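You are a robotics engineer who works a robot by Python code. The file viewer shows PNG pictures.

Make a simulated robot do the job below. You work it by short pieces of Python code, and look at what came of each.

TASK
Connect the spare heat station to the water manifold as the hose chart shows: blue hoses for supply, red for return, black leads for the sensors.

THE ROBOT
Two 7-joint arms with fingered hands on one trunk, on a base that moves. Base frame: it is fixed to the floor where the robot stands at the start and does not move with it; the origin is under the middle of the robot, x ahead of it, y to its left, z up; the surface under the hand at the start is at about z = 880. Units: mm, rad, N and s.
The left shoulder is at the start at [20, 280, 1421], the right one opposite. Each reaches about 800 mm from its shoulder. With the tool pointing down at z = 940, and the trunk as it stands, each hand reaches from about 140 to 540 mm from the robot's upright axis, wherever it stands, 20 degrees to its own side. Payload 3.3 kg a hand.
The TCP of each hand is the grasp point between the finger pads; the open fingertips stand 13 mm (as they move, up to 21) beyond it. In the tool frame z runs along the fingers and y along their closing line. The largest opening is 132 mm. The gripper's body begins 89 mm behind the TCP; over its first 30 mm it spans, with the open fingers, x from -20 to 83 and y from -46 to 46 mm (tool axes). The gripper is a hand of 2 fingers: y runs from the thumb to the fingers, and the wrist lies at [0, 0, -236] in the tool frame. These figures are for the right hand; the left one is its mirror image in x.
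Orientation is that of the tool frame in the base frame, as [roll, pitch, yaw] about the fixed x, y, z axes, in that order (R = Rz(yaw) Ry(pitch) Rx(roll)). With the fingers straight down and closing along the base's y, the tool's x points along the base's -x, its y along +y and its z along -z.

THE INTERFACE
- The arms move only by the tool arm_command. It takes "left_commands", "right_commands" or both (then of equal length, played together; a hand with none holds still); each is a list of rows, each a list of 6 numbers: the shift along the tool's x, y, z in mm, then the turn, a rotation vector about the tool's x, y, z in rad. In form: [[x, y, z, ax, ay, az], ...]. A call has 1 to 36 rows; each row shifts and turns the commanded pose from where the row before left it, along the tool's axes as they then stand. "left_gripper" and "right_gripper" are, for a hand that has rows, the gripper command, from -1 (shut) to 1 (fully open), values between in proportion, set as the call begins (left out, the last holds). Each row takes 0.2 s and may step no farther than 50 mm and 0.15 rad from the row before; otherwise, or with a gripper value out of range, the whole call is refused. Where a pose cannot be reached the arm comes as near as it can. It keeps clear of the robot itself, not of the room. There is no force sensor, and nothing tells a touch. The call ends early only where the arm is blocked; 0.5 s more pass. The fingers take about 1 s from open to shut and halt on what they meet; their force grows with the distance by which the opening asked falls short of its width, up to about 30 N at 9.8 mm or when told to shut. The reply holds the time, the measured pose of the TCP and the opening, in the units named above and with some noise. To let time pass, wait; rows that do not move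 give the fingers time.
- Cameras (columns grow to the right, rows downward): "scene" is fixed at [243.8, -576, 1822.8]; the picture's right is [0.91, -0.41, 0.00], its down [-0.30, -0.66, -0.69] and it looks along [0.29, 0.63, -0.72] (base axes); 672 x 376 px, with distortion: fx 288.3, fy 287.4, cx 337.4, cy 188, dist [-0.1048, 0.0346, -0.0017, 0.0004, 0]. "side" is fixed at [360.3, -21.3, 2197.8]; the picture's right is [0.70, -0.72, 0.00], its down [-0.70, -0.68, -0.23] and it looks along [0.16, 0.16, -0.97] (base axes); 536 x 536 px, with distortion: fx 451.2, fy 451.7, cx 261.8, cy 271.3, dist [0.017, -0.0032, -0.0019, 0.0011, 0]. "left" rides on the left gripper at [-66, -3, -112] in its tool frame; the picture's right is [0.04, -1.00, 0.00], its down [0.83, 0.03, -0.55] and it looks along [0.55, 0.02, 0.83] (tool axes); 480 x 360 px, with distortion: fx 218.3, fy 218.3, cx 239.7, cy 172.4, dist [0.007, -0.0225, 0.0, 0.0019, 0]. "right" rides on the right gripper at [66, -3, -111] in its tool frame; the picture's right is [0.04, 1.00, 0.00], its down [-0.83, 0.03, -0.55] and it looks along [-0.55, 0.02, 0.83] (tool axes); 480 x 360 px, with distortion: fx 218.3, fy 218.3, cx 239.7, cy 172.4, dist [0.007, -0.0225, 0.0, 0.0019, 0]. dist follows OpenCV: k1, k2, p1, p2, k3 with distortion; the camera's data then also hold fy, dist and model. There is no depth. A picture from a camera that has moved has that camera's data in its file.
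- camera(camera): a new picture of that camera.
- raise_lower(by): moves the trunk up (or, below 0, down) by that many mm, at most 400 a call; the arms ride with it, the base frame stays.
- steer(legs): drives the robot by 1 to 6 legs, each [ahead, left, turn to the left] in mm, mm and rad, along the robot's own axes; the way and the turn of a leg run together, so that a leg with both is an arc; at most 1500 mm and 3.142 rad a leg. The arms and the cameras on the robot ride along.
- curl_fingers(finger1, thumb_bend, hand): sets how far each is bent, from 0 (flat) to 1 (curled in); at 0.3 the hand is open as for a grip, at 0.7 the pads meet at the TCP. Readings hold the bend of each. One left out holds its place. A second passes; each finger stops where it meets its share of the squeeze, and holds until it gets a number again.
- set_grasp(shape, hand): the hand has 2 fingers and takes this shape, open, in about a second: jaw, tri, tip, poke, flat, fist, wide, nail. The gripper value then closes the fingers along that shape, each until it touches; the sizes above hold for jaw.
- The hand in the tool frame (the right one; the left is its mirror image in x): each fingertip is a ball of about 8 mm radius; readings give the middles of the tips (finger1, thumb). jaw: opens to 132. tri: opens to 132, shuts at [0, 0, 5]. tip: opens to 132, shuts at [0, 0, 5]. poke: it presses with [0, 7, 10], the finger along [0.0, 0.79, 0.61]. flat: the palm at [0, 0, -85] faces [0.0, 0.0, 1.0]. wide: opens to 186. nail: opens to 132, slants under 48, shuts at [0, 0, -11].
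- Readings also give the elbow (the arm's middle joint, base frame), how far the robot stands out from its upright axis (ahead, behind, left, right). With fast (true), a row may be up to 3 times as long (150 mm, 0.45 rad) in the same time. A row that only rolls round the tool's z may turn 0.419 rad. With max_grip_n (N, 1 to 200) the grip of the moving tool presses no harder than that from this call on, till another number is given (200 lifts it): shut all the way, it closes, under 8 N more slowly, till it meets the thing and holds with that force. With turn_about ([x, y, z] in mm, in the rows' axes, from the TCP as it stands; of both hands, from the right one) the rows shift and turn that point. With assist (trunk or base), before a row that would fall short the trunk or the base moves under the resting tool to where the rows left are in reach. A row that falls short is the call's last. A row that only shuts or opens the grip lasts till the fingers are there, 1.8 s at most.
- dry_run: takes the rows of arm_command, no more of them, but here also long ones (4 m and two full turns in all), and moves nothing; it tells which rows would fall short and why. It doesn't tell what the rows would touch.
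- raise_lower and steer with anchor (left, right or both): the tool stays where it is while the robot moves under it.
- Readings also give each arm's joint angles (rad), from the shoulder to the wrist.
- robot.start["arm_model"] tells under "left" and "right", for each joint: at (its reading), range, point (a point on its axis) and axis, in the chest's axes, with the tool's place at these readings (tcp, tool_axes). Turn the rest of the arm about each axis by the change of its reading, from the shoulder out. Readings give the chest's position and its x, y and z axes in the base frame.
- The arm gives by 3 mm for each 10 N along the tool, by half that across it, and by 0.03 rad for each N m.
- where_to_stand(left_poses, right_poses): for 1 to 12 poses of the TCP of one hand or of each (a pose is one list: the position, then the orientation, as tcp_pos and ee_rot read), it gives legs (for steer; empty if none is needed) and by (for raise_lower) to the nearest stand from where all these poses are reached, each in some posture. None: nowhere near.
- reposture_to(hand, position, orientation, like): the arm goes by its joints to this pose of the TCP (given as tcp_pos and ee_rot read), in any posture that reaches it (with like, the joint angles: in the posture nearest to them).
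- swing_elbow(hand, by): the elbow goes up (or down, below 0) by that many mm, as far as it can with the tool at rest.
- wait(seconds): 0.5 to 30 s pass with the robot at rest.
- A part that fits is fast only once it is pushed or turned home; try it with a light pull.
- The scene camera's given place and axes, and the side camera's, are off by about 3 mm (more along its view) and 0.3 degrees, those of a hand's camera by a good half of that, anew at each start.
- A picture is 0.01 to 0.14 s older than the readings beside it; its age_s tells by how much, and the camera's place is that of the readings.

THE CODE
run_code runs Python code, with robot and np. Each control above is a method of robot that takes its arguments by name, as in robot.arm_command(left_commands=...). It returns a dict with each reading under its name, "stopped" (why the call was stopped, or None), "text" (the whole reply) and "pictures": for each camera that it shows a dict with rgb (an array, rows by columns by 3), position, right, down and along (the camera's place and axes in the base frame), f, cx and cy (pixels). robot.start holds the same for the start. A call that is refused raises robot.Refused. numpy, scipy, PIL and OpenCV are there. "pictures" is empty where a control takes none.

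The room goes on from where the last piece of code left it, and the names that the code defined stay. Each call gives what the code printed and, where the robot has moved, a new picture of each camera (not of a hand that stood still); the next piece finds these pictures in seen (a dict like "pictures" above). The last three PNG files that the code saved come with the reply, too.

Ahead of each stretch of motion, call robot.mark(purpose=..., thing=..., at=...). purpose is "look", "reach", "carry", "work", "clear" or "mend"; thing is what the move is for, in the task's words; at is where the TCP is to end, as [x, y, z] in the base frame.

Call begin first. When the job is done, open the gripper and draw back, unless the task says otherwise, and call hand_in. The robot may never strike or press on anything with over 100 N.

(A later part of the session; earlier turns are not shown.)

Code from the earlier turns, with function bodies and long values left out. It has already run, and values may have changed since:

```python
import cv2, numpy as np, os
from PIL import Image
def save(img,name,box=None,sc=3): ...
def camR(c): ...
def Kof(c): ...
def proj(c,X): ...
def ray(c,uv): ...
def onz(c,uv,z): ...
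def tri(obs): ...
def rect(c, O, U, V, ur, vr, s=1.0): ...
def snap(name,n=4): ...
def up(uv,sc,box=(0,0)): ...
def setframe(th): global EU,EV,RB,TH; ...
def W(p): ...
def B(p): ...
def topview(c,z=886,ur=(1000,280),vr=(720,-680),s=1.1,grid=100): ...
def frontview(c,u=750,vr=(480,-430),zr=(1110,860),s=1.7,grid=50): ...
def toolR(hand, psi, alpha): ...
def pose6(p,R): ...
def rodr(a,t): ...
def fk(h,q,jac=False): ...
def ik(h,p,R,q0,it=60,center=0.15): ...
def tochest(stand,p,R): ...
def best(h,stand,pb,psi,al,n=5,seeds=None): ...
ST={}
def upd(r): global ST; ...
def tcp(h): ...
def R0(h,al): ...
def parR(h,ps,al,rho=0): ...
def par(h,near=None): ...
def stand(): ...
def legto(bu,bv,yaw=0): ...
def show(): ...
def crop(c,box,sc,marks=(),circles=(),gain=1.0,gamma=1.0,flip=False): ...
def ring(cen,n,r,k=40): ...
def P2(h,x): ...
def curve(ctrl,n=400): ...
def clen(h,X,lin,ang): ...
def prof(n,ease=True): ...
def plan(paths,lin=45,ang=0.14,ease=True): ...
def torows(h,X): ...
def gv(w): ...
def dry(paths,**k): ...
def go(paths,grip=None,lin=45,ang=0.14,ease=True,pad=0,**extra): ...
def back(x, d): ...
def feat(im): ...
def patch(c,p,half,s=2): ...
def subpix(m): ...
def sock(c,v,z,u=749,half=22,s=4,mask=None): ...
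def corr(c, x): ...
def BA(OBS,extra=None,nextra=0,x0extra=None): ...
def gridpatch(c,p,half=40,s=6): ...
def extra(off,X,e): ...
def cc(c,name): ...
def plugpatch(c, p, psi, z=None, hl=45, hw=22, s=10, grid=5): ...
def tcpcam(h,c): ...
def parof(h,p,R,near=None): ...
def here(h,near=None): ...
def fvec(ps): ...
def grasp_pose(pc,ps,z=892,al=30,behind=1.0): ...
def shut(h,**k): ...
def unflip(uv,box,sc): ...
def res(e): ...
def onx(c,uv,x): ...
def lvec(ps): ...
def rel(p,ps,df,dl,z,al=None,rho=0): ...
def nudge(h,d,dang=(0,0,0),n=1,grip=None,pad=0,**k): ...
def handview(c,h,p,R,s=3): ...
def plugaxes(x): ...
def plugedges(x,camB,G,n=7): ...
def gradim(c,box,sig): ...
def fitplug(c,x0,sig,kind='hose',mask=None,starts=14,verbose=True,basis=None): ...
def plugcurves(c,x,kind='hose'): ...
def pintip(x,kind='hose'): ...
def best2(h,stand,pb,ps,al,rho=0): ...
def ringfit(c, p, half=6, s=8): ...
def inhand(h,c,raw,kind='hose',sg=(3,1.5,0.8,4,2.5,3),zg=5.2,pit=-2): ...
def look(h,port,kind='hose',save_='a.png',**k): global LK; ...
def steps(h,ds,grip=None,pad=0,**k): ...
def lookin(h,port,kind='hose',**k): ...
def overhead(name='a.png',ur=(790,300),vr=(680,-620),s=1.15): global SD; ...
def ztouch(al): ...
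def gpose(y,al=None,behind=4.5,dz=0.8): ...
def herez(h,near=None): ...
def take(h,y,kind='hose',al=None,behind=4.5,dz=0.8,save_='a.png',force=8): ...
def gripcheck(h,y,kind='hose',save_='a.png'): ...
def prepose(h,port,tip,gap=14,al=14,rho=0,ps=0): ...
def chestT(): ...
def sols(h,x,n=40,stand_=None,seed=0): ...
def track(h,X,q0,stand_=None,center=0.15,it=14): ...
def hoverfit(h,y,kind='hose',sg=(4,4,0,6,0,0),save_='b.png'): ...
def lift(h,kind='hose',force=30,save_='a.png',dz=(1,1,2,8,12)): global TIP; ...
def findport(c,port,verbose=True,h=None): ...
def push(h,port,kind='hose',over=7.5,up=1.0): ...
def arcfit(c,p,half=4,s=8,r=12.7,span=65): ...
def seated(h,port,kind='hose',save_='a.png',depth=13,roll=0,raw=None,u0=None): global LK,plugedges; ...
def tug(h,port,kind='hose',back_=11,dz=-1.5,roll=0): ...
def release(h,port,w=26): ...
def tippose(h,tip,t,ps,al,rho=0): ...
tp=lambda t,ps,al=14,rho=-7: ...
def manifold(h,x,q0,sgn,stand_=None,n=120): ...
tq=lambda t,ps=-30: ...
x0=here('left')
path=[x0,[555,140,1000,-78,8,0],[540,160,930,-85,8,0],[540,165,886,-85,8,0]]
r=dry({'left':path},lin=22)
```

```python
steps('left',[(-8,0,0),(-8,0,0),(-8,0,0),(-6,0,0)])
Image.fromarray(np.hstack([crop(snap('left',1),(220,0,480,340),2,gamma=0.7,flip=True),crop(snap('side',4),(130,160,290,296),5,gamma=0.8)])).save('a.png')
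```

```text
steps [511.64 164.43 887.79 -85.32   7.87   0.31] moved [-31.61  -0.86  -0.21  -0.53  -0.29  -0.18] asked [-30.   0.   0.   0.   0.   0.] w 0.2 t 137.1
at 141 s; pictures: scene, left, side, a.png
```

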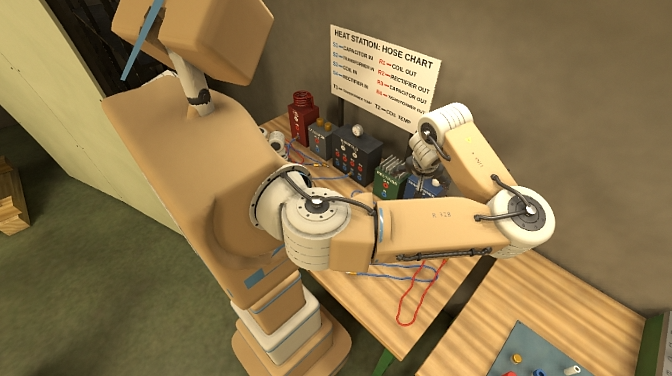

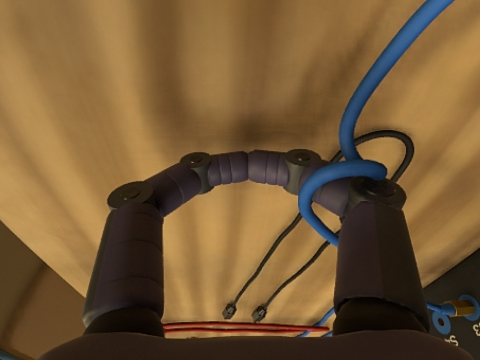

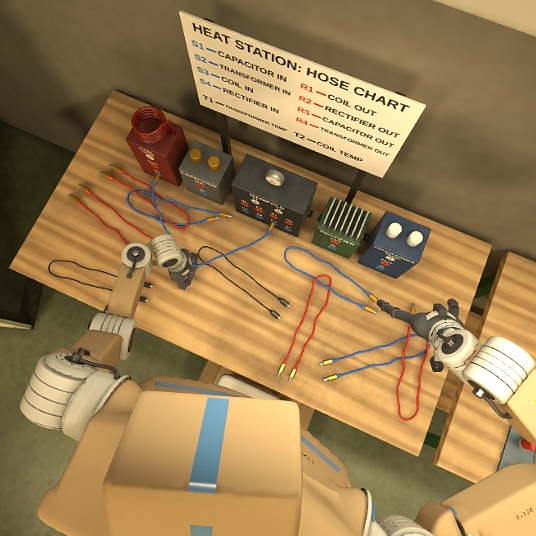

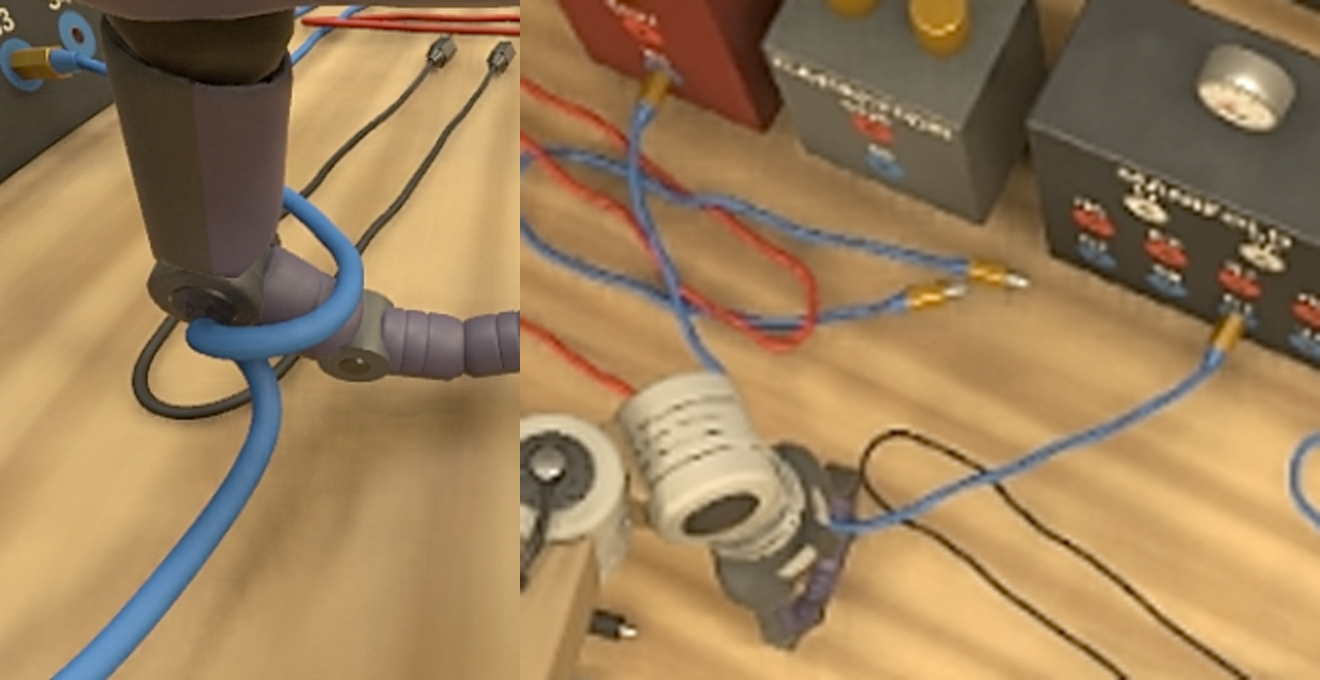

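```python
robot.mark(purpose='mend',thing='twisted blue hose: let it go',at=W([612,150,990]).tolist())
x0=here('left')
go({'left':[x0,[570,155,905,-85,8,0],[610,145,918,-85,8,0]]},lin=28)
x0=here('left')
X_=np.array([x0,x0,x0,x0+[4,0,8,0,0,0],x0+[6,0,30,0,0,0],x0+[6,0,60,0,0,0]])
upd(robot.arm_command(left_commands=torows('left',X_),left_gripper=gv(95)));show()
overhead('a.png',ur=(770,540),vr=(440,-40),s=2.5)
Image.fromarray(crop(snap('left',3),(300,100,480,330),4,gamma=0.7,flip=True)).save('b.png')
```

```text
left 5 rows -> [609.96 147.57 917.   -84.69   7.91   0.26] err [-0.04  2.57 -1.    0.31 -0.09  0.26] w 0.2 q [ 0.61  0.18  0.04  0.64 -0.73 -1.17 -2.5 ]
t 146.0 stand [ 159.16 -150.25   -0.33] chest [207.6, -85.6, 1479.2]
left [613.62 145.91 977.7  -84.53   8.19   0.2 ] w 93.3 q [ 0.59  0.13  0.28  0.89 -1.03 -1.46 -2.32] tips [[0.0, 55.6, 5.2], [0.5, -55.5, 5.0]]
right [ 598.08 -381.9  1251.6    24.47   29.91    0.03] w 132.1 q [ 1.5   0.83 -1.26  2.13 -1.46 -0.3   0.81] tips [[-0.3, 73.7, 4.9], [0.1, -73.9, 4.9]]
at 146 s; pictures: scene, left, side, a.png, b.png
```

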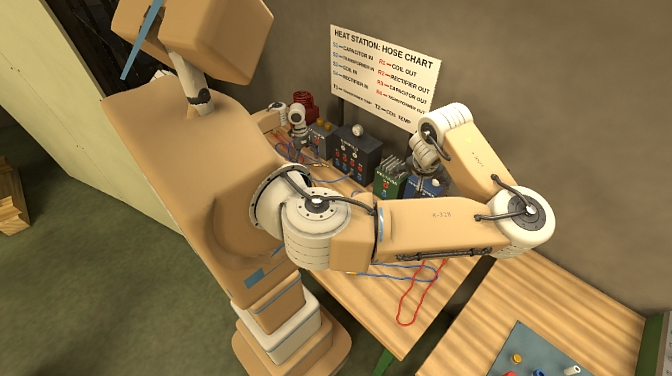

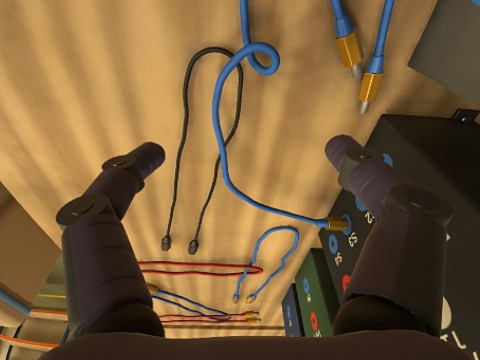

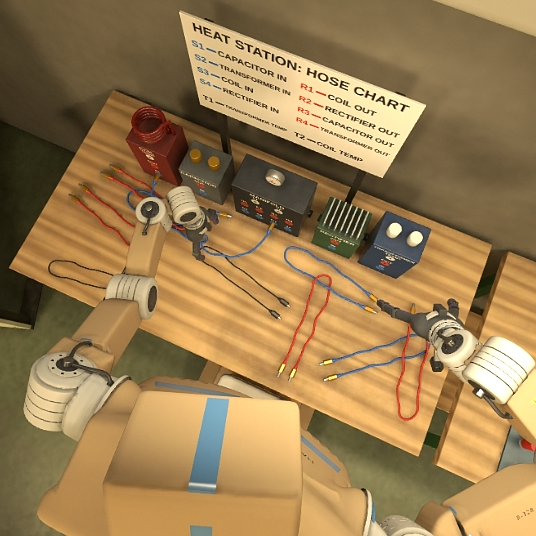

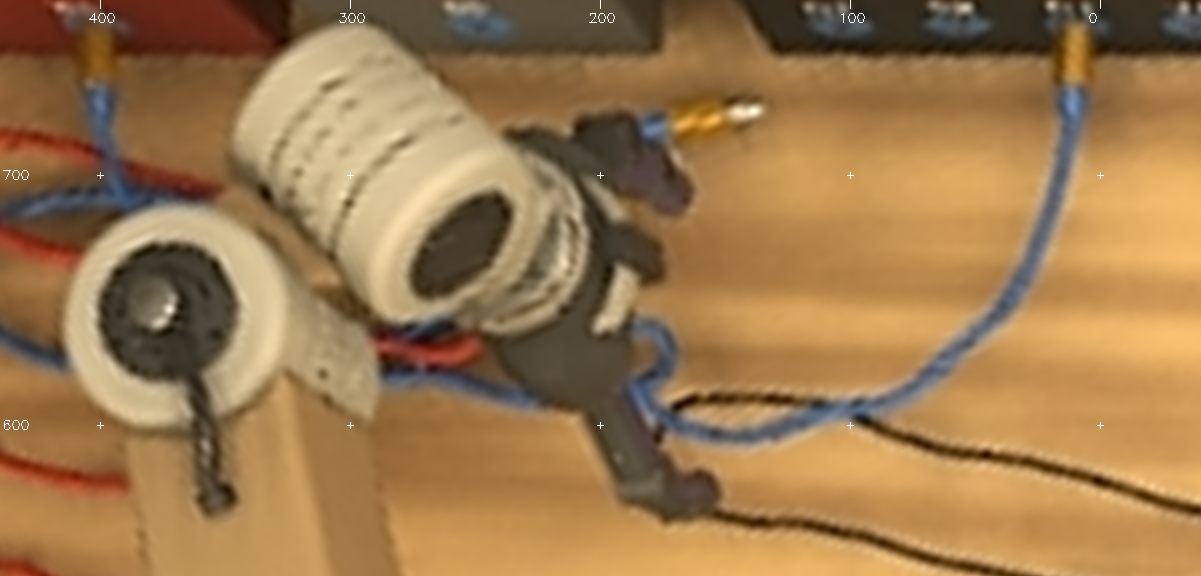

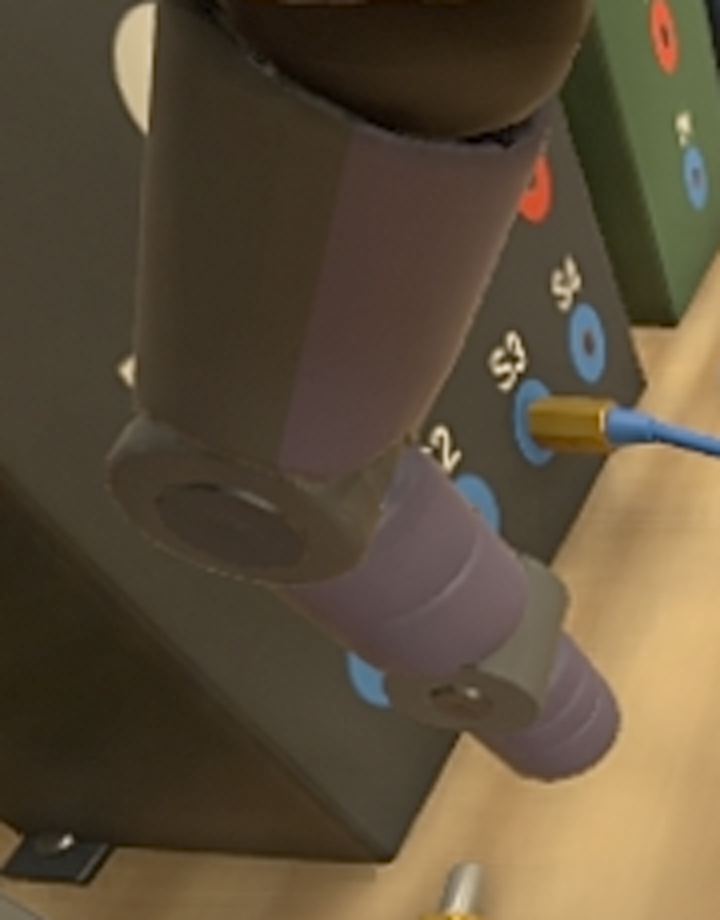

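```python
overhead('a.png')
SC=cc(snap('scene',4),'scene');Image.fromarray(cv2.resize(SC['rgb'],None,fx=2,fy=2,interpolation=cv2.INTER_CUBIC)).save('b.png')
L=cc(snap('left',4),'left');Image.fromarray(crop(L,(0,0,480,360),2.5,gamma=0.8,flip=True)).save('c.png')
show()
```

```text
t 146.0 stand [ 159.16 -150.25   -0.33] chest [207.6, -85.6, 1479.2]
left [613.62 145.91 977.7  -84.53   8.19   0.2 ] w 93.3 q [ 0.59  0.13  0.28  0.89 -1.03 -1.46 -2.32] tips [[0.0, 55.6, 5.2], [0.5, -55.5, 5.0]]
right [ 598.08 -381.9  1251.6    24.47   29.91    0.03] w 132.1 q [ 1.5   0.83 -1.26  2.13 -1.46 -0.3   0.81] tips [[-0.3, 73.7, 4.9], [0.1, -73.9, 4.9]]
at 146 s; pictures: a.png, b.png, c.png
```

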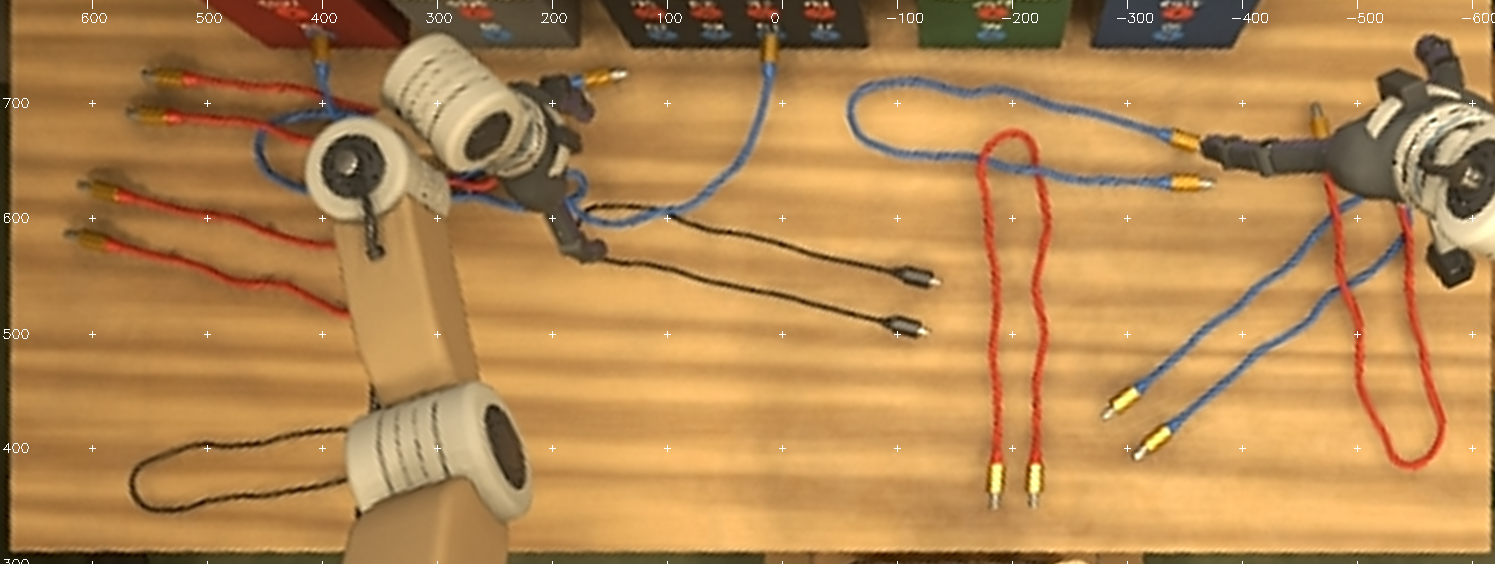

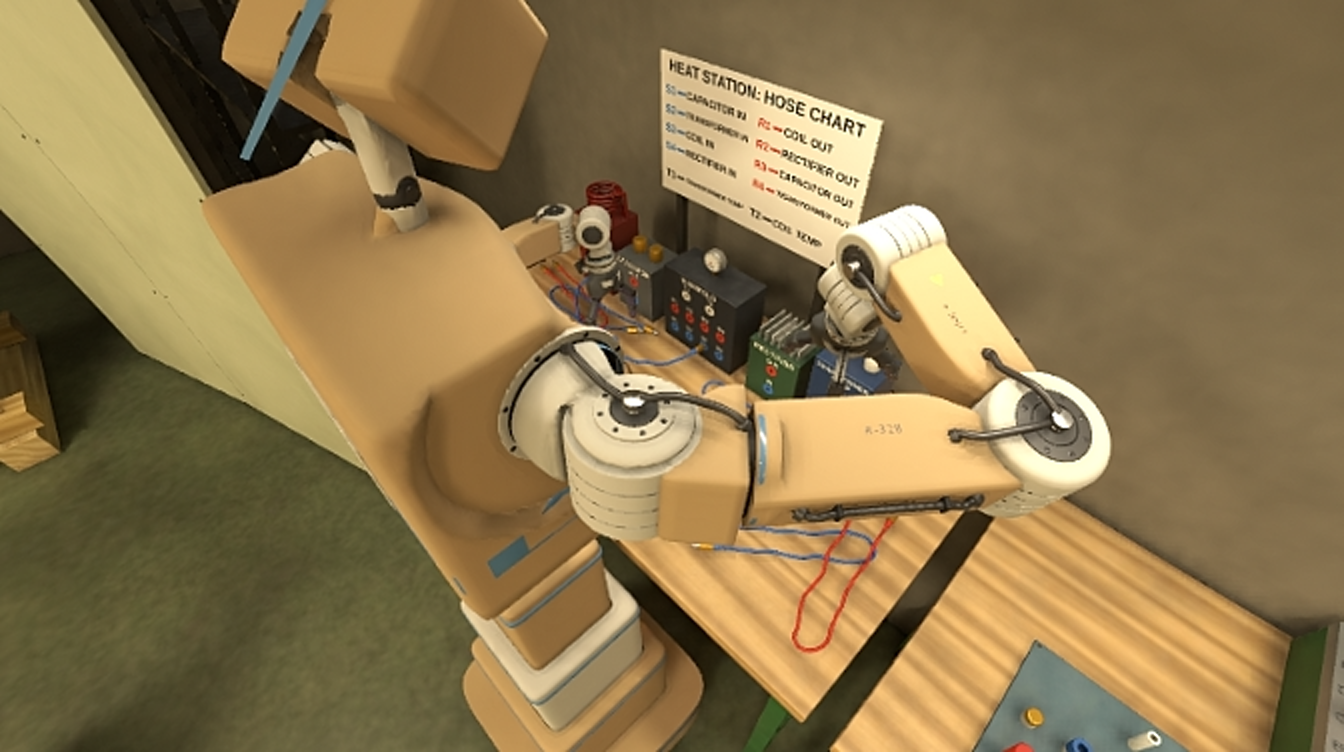

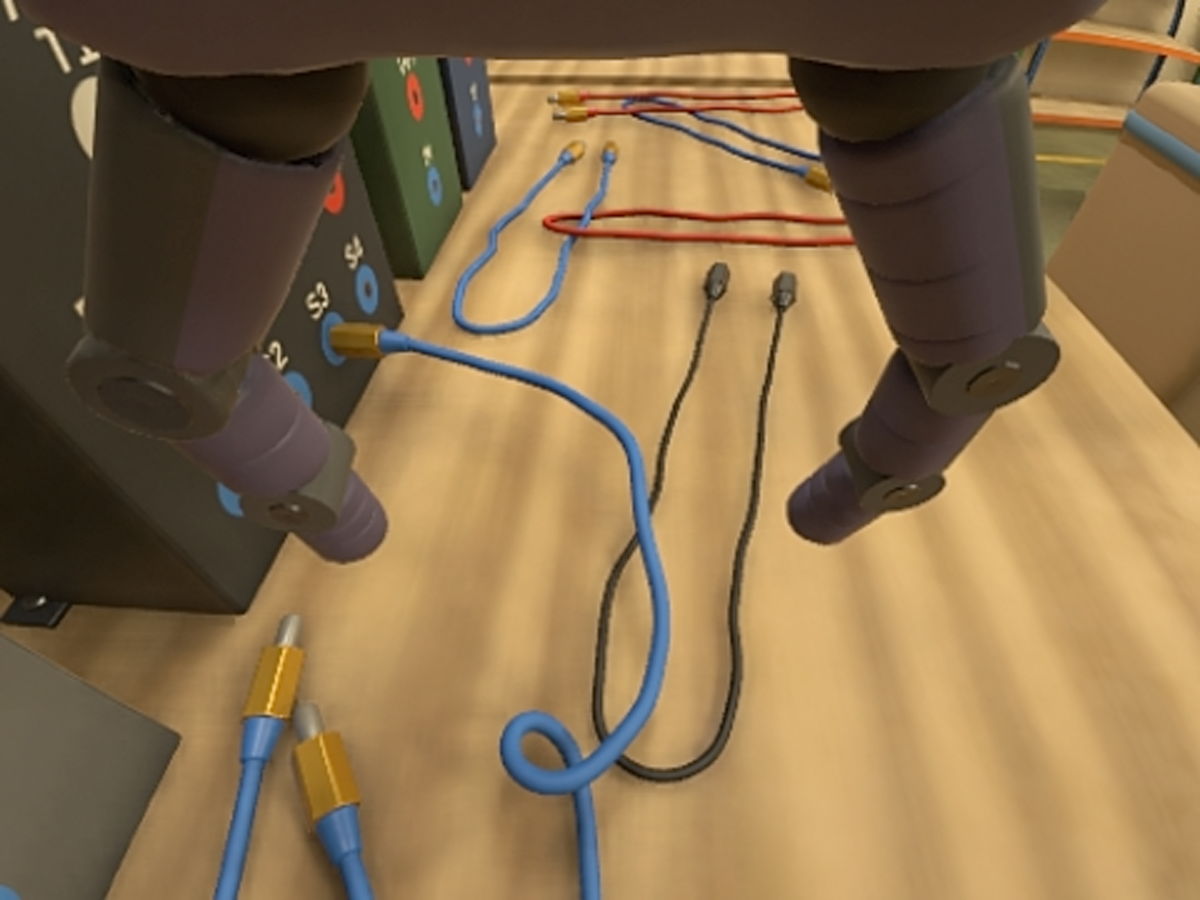

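```python
L=cc(snap('left',10),'left');Rr=cc(snap('right',8),'right');SD=cc(snap('side',12),'side')
u,v=proj(L,W([645,-198,885])).astype(int);print(u,v)
a=crop(L,(u-40,v-30,u+40,v+30),10,gamma=0.8,flip=True)
b=topview(SD,886,(720,600),(-130,-270),5,grid=0)
Image.fromarray(np.hstack([a,b[:600]])).save('a.png')
Image.fromarray(crop(Rr,(0,0,480,360),2.5,gamma=0.8)).save('b.png')
```

```text
246 268
at 146 s; pictures: a.png, b.png
```

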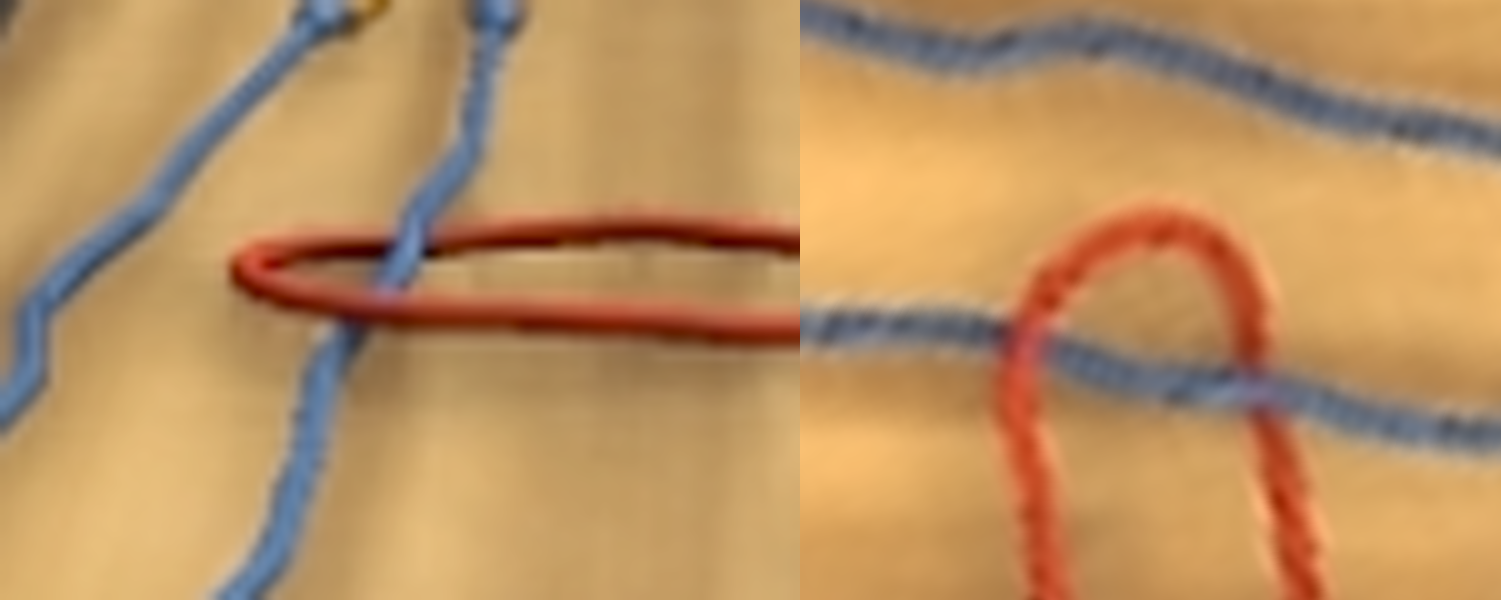

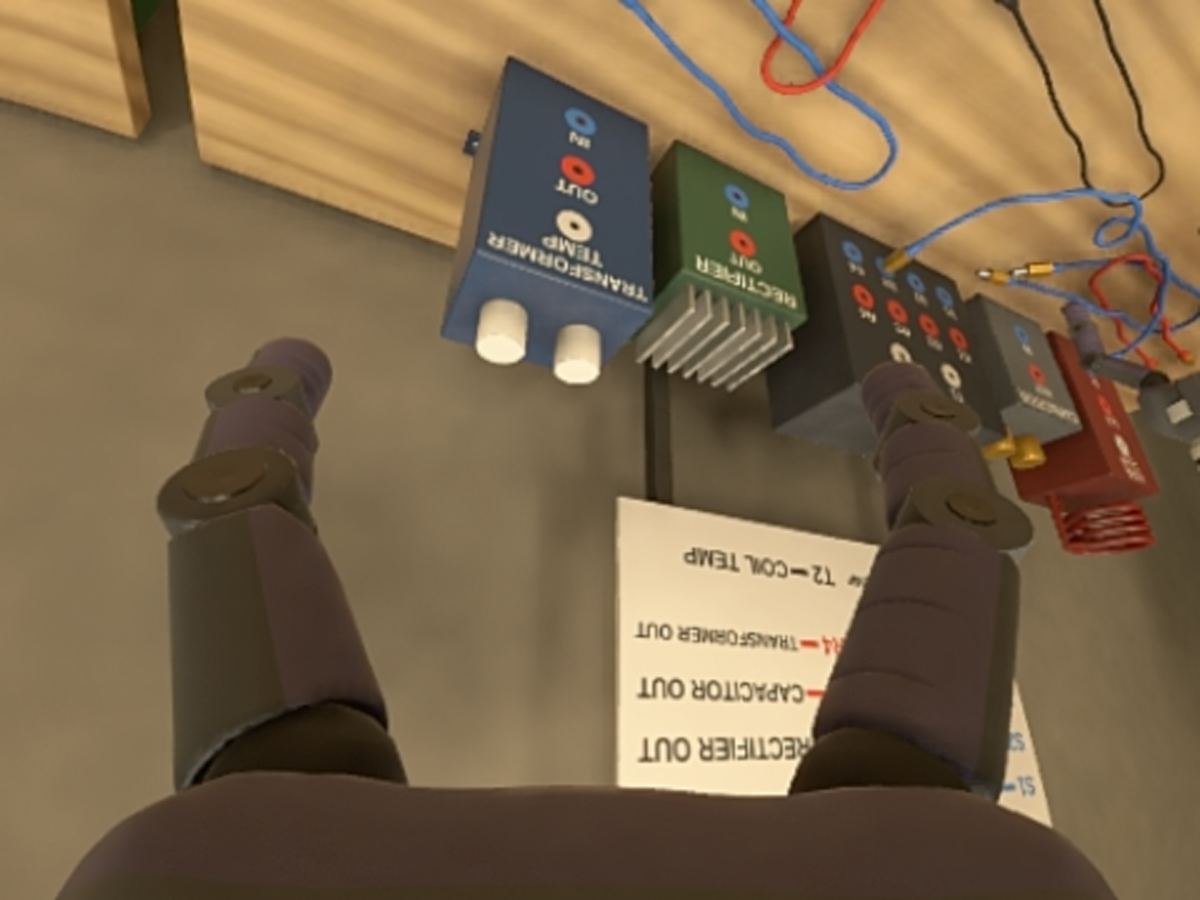

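```python
np.set_printoptions(precision=2,suppress=True,linewidth=170)
keys={'K1n':([505,-108,880],-100,8,0),'K1f':([575,-118,880],-100,8,0),'put1':([362,-40,880],-100,8,0),'put2':([432,-5,880],-100,8,0),
'B2i':([667,-349,880],-108,8,0),'B2o':([615,-352,880],-92,8,0),'S2':([742,50.6,912],0,14,-20),'tr_in':([742,-331,912],0,14,0),
'B4r':([441,-298,880],128,8,0),'B4l':([395,-335,880],128,8,0),'S4':([742,-41,912],0,14,20),'rect':([742,-182,912],0,14,0)}
q0=np.array(ST['right_joint angles'])
for st in [(160,140,1265,0),(160,140,1310,0),(160,170,1290,0),(160,100,1290,0)]:
    print(st)
    for n,(p,ps,al,rho) in keys.items():
        P,R=tochest(st,W(p),parR('right',ps,al,rho));qq=q0.copy();qq[6]=np.clip(0.81-np.radians(ps-24),-2.9,2.9);qq[3]=1.3
        q,e,mg=ik('right',P,R,qq,60);print('  %-6s e %.1f mg %.2f'%(n,e,mg),q)
```

```text
(160, 140, 1265, 0)
  K1n    e 28.5 mg 0.00 [ 1.5   0.46 -1.84  1.81 -1.44 -0.13  3.  ]
  K1f    e 0.0 mg 0.11 [ 1.55  0.37 -1.92  1.42 -1.35 -0.01  2.8 ]
  put1   e 272.7 mg 0.00 [ 1.52  0.14 -1.97  2.31 -1.4  -0.21  3.  ]
  put2   e 203.1 mg 0.00 [ 1.42  0.14 -1.77  1.96 -1.47 -0.18  3.  ]
  B2i    e 170.5 mg 0.00 [ 1.49  0.29 -2.57  0.36 -0.82  0.97  2.42]
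  B2o    e 0.0 mg 0.16 [ 1.48  0.7  -1.84  0.86 -1.31  0.02  1.8 ]
  S2     e 41.9 mg 0.07 [ 1.1  -0.34 -0.65  0.43  0.   -1.52 -1.01]
  tr_in  e 9.4 mg 0.00 [ 1.5   0.37 -2.57  0.32 -0.66  0.82  0.54]
  B4r    e 0.0 mg 0.18 [ 1.44  1.27 -1.76  1.84 -1.29  0.02 -1.68]
  B4l    e 0.0 mg 0.15 [ 1.17  1.46 -1.5   1.91 -1.32 -0.01 -1.81]
  S4     e 0.0 mg 0.42 [ 1.43  0.23 -1.63  0.64 -1.04  0.2   0.49]
  rect   e 0.0 mg 0.29 [ 1.48  0.29 -1.72  0.53 -1.18  0.04  0.27]
(160, 140, 1310, 0)
  K1n    e 4.2 mg 0.00 [ 1.39  0.44 -1.86  1.69 -1.37 -0.22  3.  ]
  K1f    e 0.0 mg 0.12 [ 1.39  0.35 -1.82  1.28 -1.35 -0.13  2.7 ]
  put1   e 253.0 mg 0.00 [ 1.28  0.19 -1.92  2.18 -1.47 -0.39  3.  ]
  put2   e 168.6 mg 0.00 [ 1.26  0.14 -1.75  1.83 -1.47 -0.33  3.  ]
  B2i    e 248.4 mg 0.00 [ 1.38  0.29 -2.57  0.27 -0.53  1.05  2.67]
  B2o    e 0.0 mg 0.20 [ 1.32  0.63 -1.68  0.66 -1.26 -0.06  1.66]
  S2     e 80.3 mg 0.00 [ 1.18 -0.4  -0.65  0.03  0.   -1.24 -0.97]
  tr_in  e 113.5 mg 0.00 [ 1.36  0.35 -2.57  0.21 -0.33  0.91  0.84]
  B4r    e 0.0 mg 0.27 [ 1.22  1.22 -1.67  1.74 -1.2  -0.05 -1.75]
  B4l    e 0.0 mg 0.29 [ 1.01  1.4  -1.48  1.81 -1.18 -0.06 -1.87]
  S4     e 0.0 mg 0.46 [ 1.36  0.16 -1.77  0.49 -0.91  0.32  0.5 ]
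  rect   e 0.0 mg 0.38 [ 1.41  0.21 -1.93  0.42 -1.03  0.21  0.34]
(160, 170, 1290, 0)
  K1n    e 0.0 mg 0.00 [ 1.49  0.53 -1.93  1.78 -1.33 -0.17  3.  ]
  K1f    e 0.0 mg 0.13 [ 1.47  0.45 -1.88  1.38 -1.34 -0.09  2.69]
  put1   e 240.2 mg 0.00 [ 1.42  0.26 -2.    2.3  -1.42 -0.33  3.  ]
  put2   e 171.6 mg 0.00 [ 1.34  0.24 -1.78  1.97 -1.47 -0.27  3.  ]
  B2i    e 288.7 mg 0.00 [ 1.42  0.35 -2.57  0.25 -0.46  1.13  2.68]
  B2o    e 0.0 mg 0.19 [ 1.37  0.64 -1.75  0.57 -1.28  0.02  1.57]
  S2     e 25.2 mg 0.10 [ 1.04 -0.3  -0.66  0.48  0.   -1.47 -1.03]
  tr_in  e 184.3 mg 0.00 [ 1.4   0.41 -2.57  0.19 -0.14  1.    0.97]
  B4r    e 0.0 mg 0.22 [ 1.3   1.28 -1.69  1.7  -1.24  0.01 -1.84]
  B4l    e 0.0 mg 0.23 [ 1.06  1.45 -1.47  1.75 -1.24  0.   -1.97]
  S4     e 0.0 mg 0.47 [ 1.39  0.25 -1.68  0.56 -0.99  0.27  0.42]
  rect   e 0.0 mg 0.40 [ 1.45  0.28 -1.9   0.44 -1.07  0.21  0.27]
(160, 100, 1290, 0)
  K1n    e 34.9 mg 0.00 [ 1.38  0.33 -1.76  1.67 -1.47 -0.21  3.  ]
  K1f    e 0.0 mg 0.10 [ 1.45  0.25 -1.86  1.29 -1.37 -0.07  2.8 ]
  put1   e 288.5 mg 0.00 [ 1.34  0.04 -1.87  2.15 -1.47 -0.3   3.  ]
  put2   e 198.4 mg 0.00 [ 1.31  0.01 -1.73  1.77 -1.47 -0.26  3.  ]
  B2i    e 106.8 mg 0.00 [ 1.43  0.23 -2.57  0.36 -0.86  0.87  2.44]
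  B2o    e 0.0 mg 0.18 [ 1.41  0.65 -1.79  0.93 -1.29 -0.05  1.91]
  S2     e 147.6 mg 0.00 [ 1.21 -0.4  -0.65  0.03  0.   -1.3  -0.93]
  tr_in  e 0.0 mg 0.17 [ 1.47  0.33 -2.39  0.37 -0.78  0.64  0.46]
  B4r    e 0.0 mg 0.24 [ 1.34  1.18 -1.74  1.89 -1.23 -0.06 -1.55]
  B4l    e 0.0 mg 0.23 [ 1.13  1.38 -1.55  1.98 -1.24 -0.1  -1.67]
  S4     e 0.0 mg 0.48 [ 1.4   0.09 -1.73  0.52 -0.96  0.26  0.55]
  rect   e 0.0 mg 0.33 [ 1.43  0.18 -1.72  0.46 -1.14  0.02  0.31]
at 146 s; pictures: none, as the robot has not moved
```

```python
print(ST['text'])
print({k:v for k,v in robot.start.items() if k not in('pictures','arm_model','text')})
SC=cc(snap('scene',8),'scene')
a=crop(SC,(200,190,460,376),4.5,gamma=0.7)
Image.fromarray(a).save('a.png')
Image.fromarray(cv2.resize(SD['rgb'],None,fx=2,fy=2,interpolation=cv2.INTER_CUBIC)).save('b.png')
s0=robot.start['pictures'];print(list(s0))
Image.fromarray(np.hstack([cv2.resize(s0['scene']['rgb'],(1072*672//752,536)),s0['side']['rgb']])).save('c.png')
```

```text
t: 146.0
left_tcp_pos: [526.1, 347.9, 977.7]
left_ee_rot: [-3.138, -0.143, -1.125]
left_grip_width: 93.3
left_shape: nail
left_bend: [0.41, 0.42]
left_fingertips: [[0.0, 55.6, 5.2], [0.5, -55.5, 5.0]]
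left_joint angles: [0.593, 0.127, 0.276, 0.89, -1.028, -1.464, -2.318]
left_elbow: [285.4, 289.0, 1254.4]
right_tcp_pos: [692.9, -153.1, 1251.6]
right_ee_rot: [3.141, 0.522, -2.364]
right_grip_width: 132.1
right_shape: jaw
right_bend: [0.3, 0.3]
right_fingertips: [[-0.3, 73.7, 4.9], [0.1, -73.9, 4.9]]
right_joint angles: [1.497, 0.829, -1.257, 2.129, -1.464, -0.3, 0.812]
right_elbow: [587.9, -454.6, 1473.6]
left joints allow a turn about the tool's z of: [2.443, -6.283]
trunk travel left (down, up): [-761.0, 0.0]
robot x, y, heading: [201.1, -86.4, 0.345]
stands out: [528.0, 308.0, 431.0, 545.0]
chest position: [207.6, -85.6, 1479.2]
chest axes: [[0.9404, 0.34, -0.0031], [-0.34, 0.9404, 0.0004], [0.0031, 0.0007, 1.0]]
{'stopped': None, 't': 0.0, 'left_tcp_pos': [402.9, 297.0, 1264.3], 'left_ee_rot': [-3.141, 0.0, -3.141], 'left_grip_width': 131.9, 'left_shape': 'jaw', 'left_bend': [0.3, 0.3], 'left_fingertips': [[0.3, 73.6, 5.0], [-0.4, -75.3, 4.9]], 'left_joint angles': [2.231, 0.585, -2.023, 1.674, -1.463, 0.525, -2.149], 'left_elbow': [230.1, 418.3, 1568.4], 'right_tcp_pos': [346.9, 3.4, 1369.6], 'right_ee_rot': [-3.141, -0.003, -3.141], 'right_grip_width': 132.1, 'right_shape': 'jaw', 'right_bend': [0.3, 0.3], 'right_fingertips': [[-0.3, 73.7, 4.9], [0.1, -73.9, 4.9]], 'right_joint angles': [2.644, -0.286, -2.196, 1.295, -0.805, 1.225, 1.751], 'right_elbow': [164.2, -179.5, 1652.0], 'trunk travel left (down, up)': [-702.0, 59.0], 'robot x, y, heading': [-3.9, 2.6, -0.004], 'stands out': [494.0, 289.0, 496.0, 342.0], 'chest position': [5.0, 2.3, 1419.7], 'chest axes': [[1.0, 0.0, -0.004], [0.0, 1.0, -0.0016], [0.004, 0.0016, 1.0]]}
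['scene', 'right', 'left', 'side']
at 146 s; pictures: a.png, b.png, c.png
```

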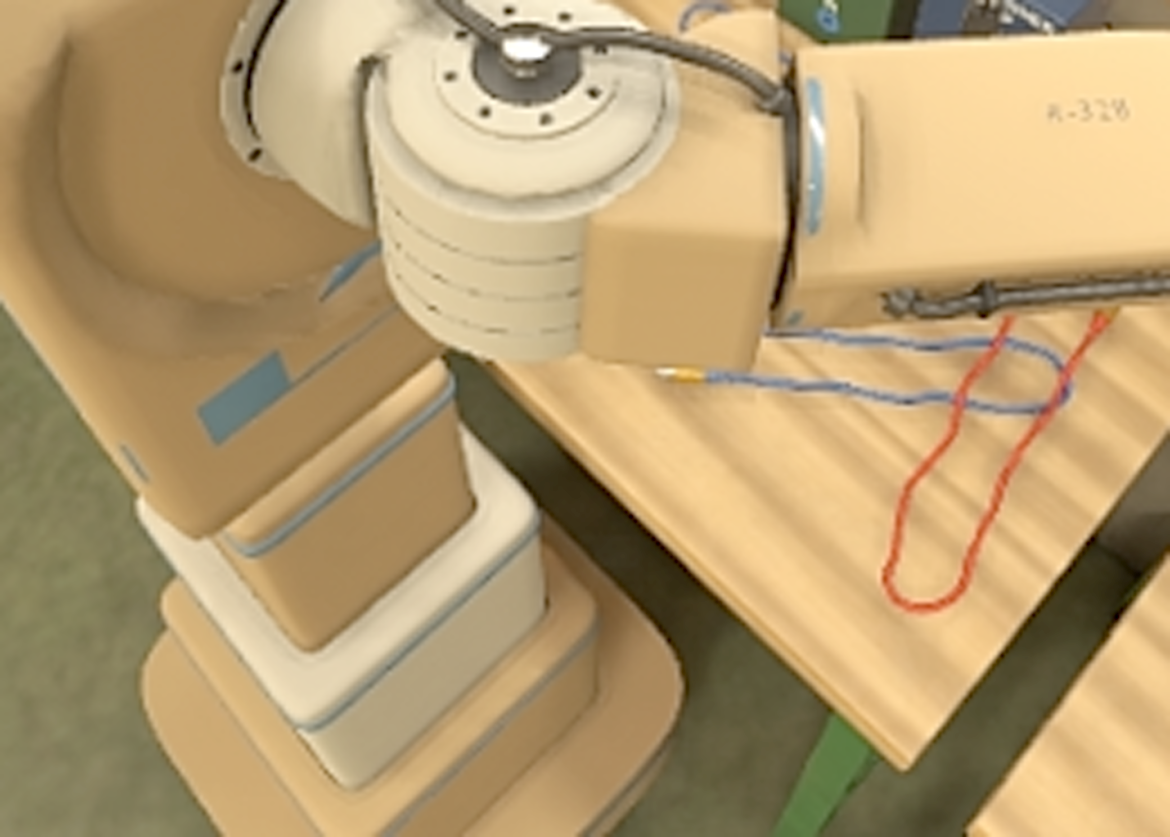

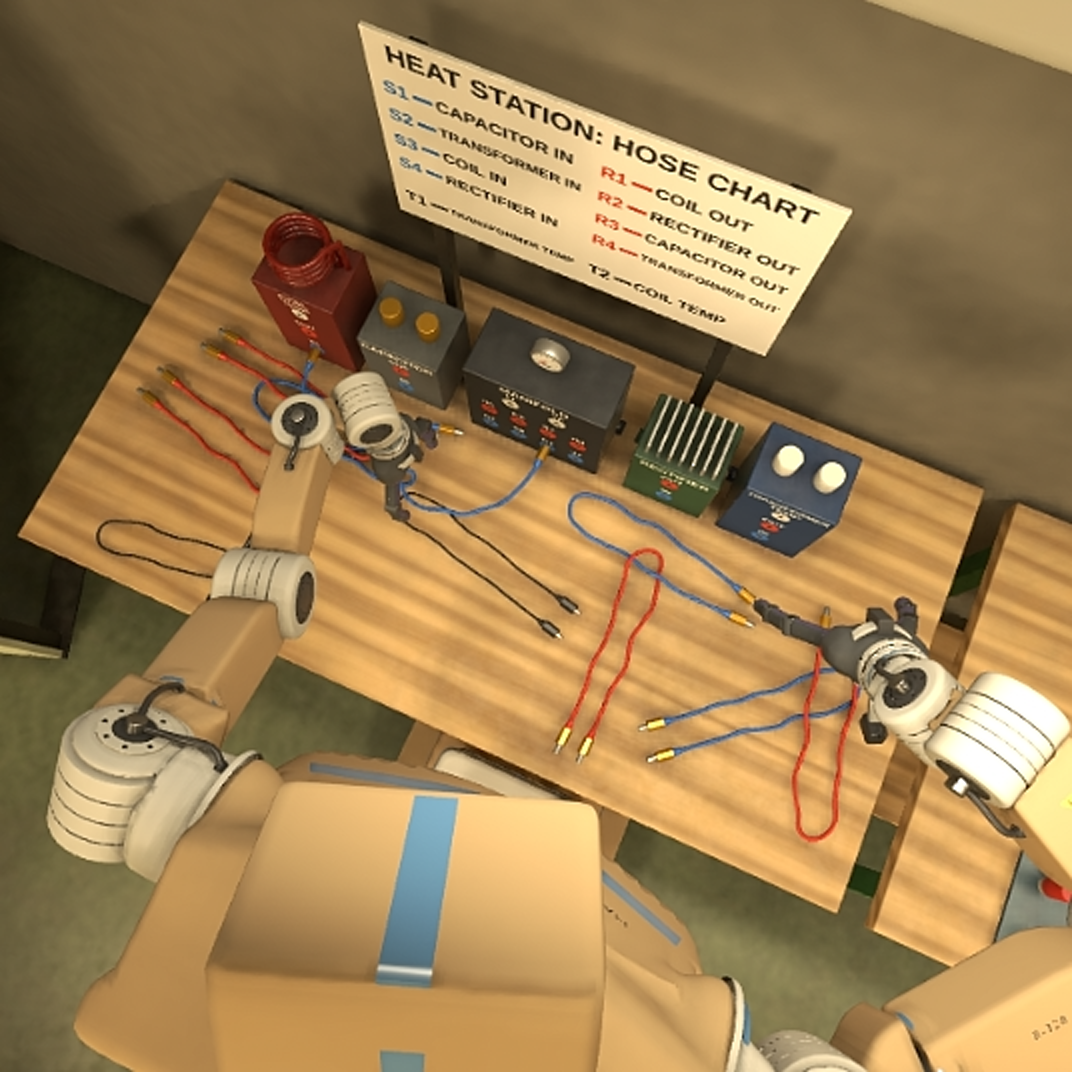

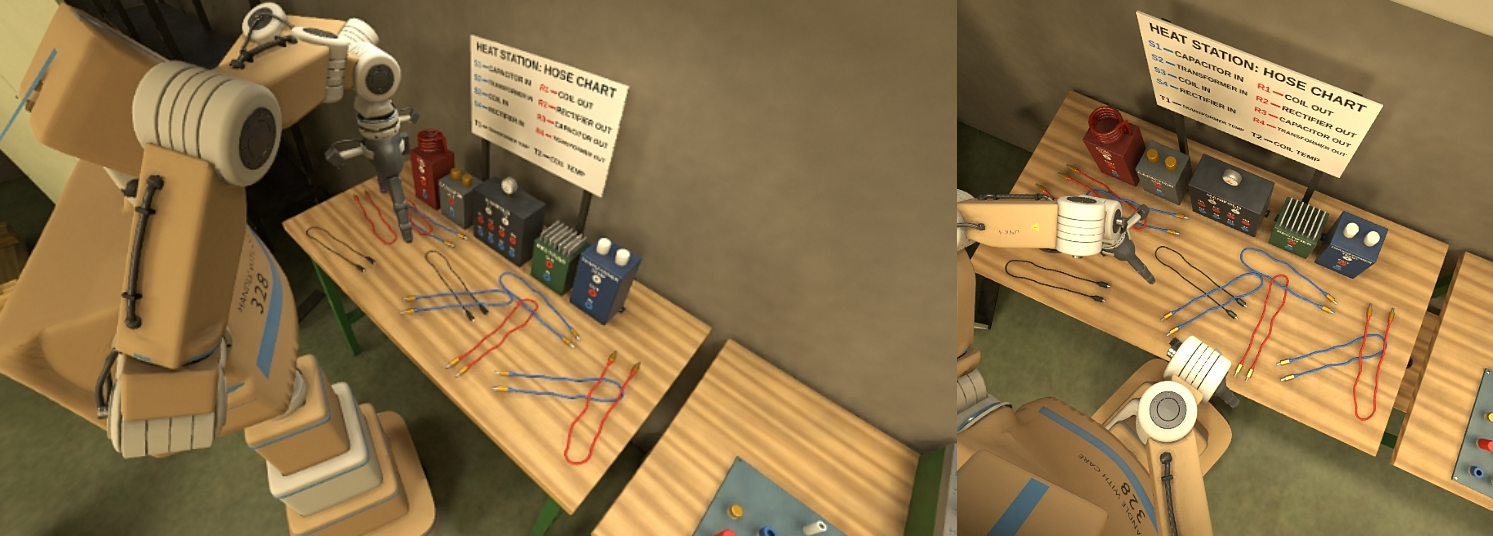

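```python
def reach(h,p,ps,al,rho,st,fam='out'):
    P,R=tochest(st,W(p),parR(h,ps,al,rho));s=1 if h=='right' else -1
    if fam=='out': qq=np.array([1.45,0.4,-1.7,1.2,-1.2,0.0,np.clip(0.55+0.0-s*np.radians(ps) if h=='right' else 0.55+np.radians(ps),-2.8,2.8)])
    else: qq=np.array([0.6,0.13,0.2,0.9,-0.8,-1.4,np.clip(-0.85-s*np.radians(ps),-2.8,2.8)])
    return ik(h,P,R,qq,45)
def table(h,keys,hz=(1265,),bvs=range(-250,301,50),fam='out',bu=160):
    for z in hz:
        print('chest',z,' '*3+''.join('%6d'%b for b in bvs))
        for n,(p,ps,al,rho) in keys.items():
            s=''
            for b in bvs:
                q,e,mg=reach(h,p,ps,al,rho,(bu,b,z,0),fam);s+='     -' if e>2 else '%6.2f'%mg
            print('%-13s'%n+s)
keys={'K1n rev':([505,-108,880],80,8,0),'K1f rev':([575,-118,880],80,8,0),'K1n':([505,-108,880],-100,8,0),'put1 rev':([400,-50,880],140,8,0),'put2 rev':([430,20,880],140,8,0),'pick1':([400,-50,880],-40,8,0),'pick2':([430,20,880],-40,8,0),
'B2i':([667,-349,880],-108,8,0),'B2o':([615,-352,880],-92,8,0),'S2':([742,50.6,912],0,14,-20),'tr_in':([742,-331,912],0,14,0),
'B4r':([441,-298,880],128,8,0),'B4l':([395,-335,880],128,8,0),'S4':([742,-41,912],0,14,20),'rect':([742,-182,912],0,14,0)}
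table('right',keys,(1230,1280),range(-50,351,50))
```

```text
chest 1230       -50     0    50   100   150   200   250   300   350
K1n rev        0.35  0.34  0.33  0.31  0.28  0.26  0.23  0.20  0.18
K1f rev        0.32  0.33  0.32  0.31  0.29  0.27  0.25  0.23  0.21
K1n               -     -     -     -     -     -  0.12  0.11  0.09
put1 rev       0.26  0.36  0.35  0.27  0.20  0.17  0.18  0.15  0.09
put2 rev       0.03  0.21  0.36  0.36  0.34  0.31  0.28  0.24  0.19
pick1          0.00  0.08  0.05  0.06  0.07     -     -     -  0.05
pick2             -     -  0.12  0.20  0.20  0.22  0.13  0.09  0.09
B2i            0.09  0.10  0.19     -     -     -     -     -     -
B2o            0.13  0.13  0.13  0.13  0.13  0.13     -     -     -
S2                -     -     -     -     -     -     -     -  0.17
tr_in          0.25  0.26  0.29  0.33     -     -     -     -     -
B4r            0.27  0.23  0.18  0.14  0.09  0.06  0.05  0.05  0.12
B4l            0.13  0.17  0.11  0.06  0.04  0.02     -  0.00  0.13
S4             0.04  0.24  0.42  0.40  0.40  0.39  0.40  0.49  0.24
rect           0.17  0.29  0.25  0.25  0.26  0.29  0.32     -     -
chest 1280       -50     0    50   100   150   200   250   300   350
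K1n rev        0.34  0.34  0.33  0.33  0.32  0.31  0.30  0.29  0.29
K1f rev        0.32  0.33  0.33  0.33  0.32  0.31  0.30  0.30  0.28
K1n               -     -     -     -     -  0.06  0.14  0.15  0.15
put1 rev       0.26  0.34  0.34  0.32  0.30  0.27  0.24  0.22  0.20
put2 rev       0.02  0.20  0.33  0.34  0.33  0.31  0.29  0.26  0.24
pick1          0.00  0.14  0.13  0.15  0.20  0.13  0.10  0.12  0.17
pick2             -     -  0.12  0.18  0.21  0.22  0.22  0.20  0.19
B2i            0.18  0.18  0.06     -     -     -     -     -     -
B2o            0.14  0.15  0.16  0.17  0.19  0.27     -     -     -
S2                -     -     -     -     -     -     -     -  0.10
tr_in          0.32  0.34  0.39  0.21     -     -     -     -     -
B4r            0.29  0.26  0.24  0.23  0.21  0.20  0.20  0.21  0.29
B4l            0.26  0.23  0.22  0.22  0.22  0.21  0.19  0.20  0.30
S4                -  0.18  0.36  0.48  0.46  0.47  0.48  0.40  0.14
rect           0.00  0.30  0.33  0.32  0.34  0.39  0.21     -     -
at 146 s; pictures: none, as the robot has not moved
```

```python
for rho in (-12,-16,-20):
  for bv in (180,220,260,300):
    s=sols('right',np.array([742,50.6,912,0,14,rho]),24,stand_=(160,bv,1265,0))
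    print(rho,bv,[(round(m,2),q[[1,2,3,5]].round(2).tolist()) for m,q in s[:3]])
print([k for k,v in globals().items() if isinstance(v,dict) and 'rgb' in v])
c=LK['raw'];Image.fromarray(crop(c,(60,60,440,300),3.5,gamma=0.6,flip=True)).save('a.png')
```

```text
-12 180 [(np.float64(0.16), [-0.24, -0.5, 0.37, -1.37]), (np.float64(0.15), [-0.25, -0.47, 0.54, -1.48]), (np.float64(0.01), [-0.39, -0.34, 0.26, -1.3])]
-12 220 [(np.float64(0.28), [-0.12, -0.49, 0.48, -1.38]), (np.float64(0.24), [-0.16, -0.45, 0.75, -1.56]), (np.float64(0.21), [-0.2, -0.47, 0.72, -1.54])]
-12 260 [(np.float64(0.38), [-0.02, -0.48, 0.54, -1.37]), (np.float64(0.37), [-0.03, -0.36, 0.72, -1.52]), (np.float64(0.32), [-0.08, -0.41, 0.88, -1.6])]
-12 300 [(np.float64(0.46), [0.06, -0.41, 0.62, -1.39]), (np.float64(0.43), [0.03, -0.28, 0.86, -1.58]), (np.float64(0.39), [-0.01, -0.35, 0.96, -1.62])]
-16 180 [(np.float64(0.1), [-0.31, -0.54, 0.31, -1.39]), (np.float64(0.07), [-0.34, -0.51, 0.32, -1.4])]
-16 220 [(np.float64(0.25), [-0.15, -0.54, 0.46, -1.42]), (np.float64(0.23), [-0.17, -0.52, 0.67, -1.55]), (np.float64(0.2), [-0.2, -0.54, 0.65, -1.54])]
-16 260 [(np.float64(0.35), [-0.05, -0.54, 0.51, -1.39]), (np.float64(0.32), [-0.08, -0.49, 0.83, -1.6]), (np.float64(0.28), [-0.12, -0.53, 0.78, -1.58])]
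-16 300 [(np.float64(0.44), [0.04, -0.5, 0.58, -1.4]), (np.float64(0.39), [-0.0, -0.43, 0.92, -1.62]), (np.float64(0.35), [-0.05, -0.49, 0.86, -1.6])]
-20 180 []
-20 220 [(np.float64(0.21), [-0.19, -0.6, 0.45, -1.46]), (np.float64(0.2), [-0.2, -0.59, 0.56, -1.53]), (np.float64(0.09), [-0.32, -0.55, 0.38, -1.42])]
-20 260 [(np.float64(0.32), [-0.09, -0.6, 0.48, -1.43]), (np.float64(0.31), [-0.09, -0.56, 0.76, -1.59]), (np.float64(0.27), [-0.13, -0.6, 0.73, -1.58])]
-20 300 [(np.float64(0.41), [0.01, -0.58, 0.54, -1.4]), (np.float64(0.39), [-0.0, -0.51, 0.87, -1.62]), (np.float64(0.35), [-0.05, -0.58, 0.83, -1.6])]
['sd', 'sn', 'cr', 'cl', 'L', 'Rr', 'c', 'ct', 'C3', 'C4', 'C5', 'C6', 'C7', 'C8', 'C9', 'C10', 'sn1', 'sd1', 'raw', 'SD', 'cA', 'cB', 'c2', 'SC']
at 146 s; pictures: a.png
```

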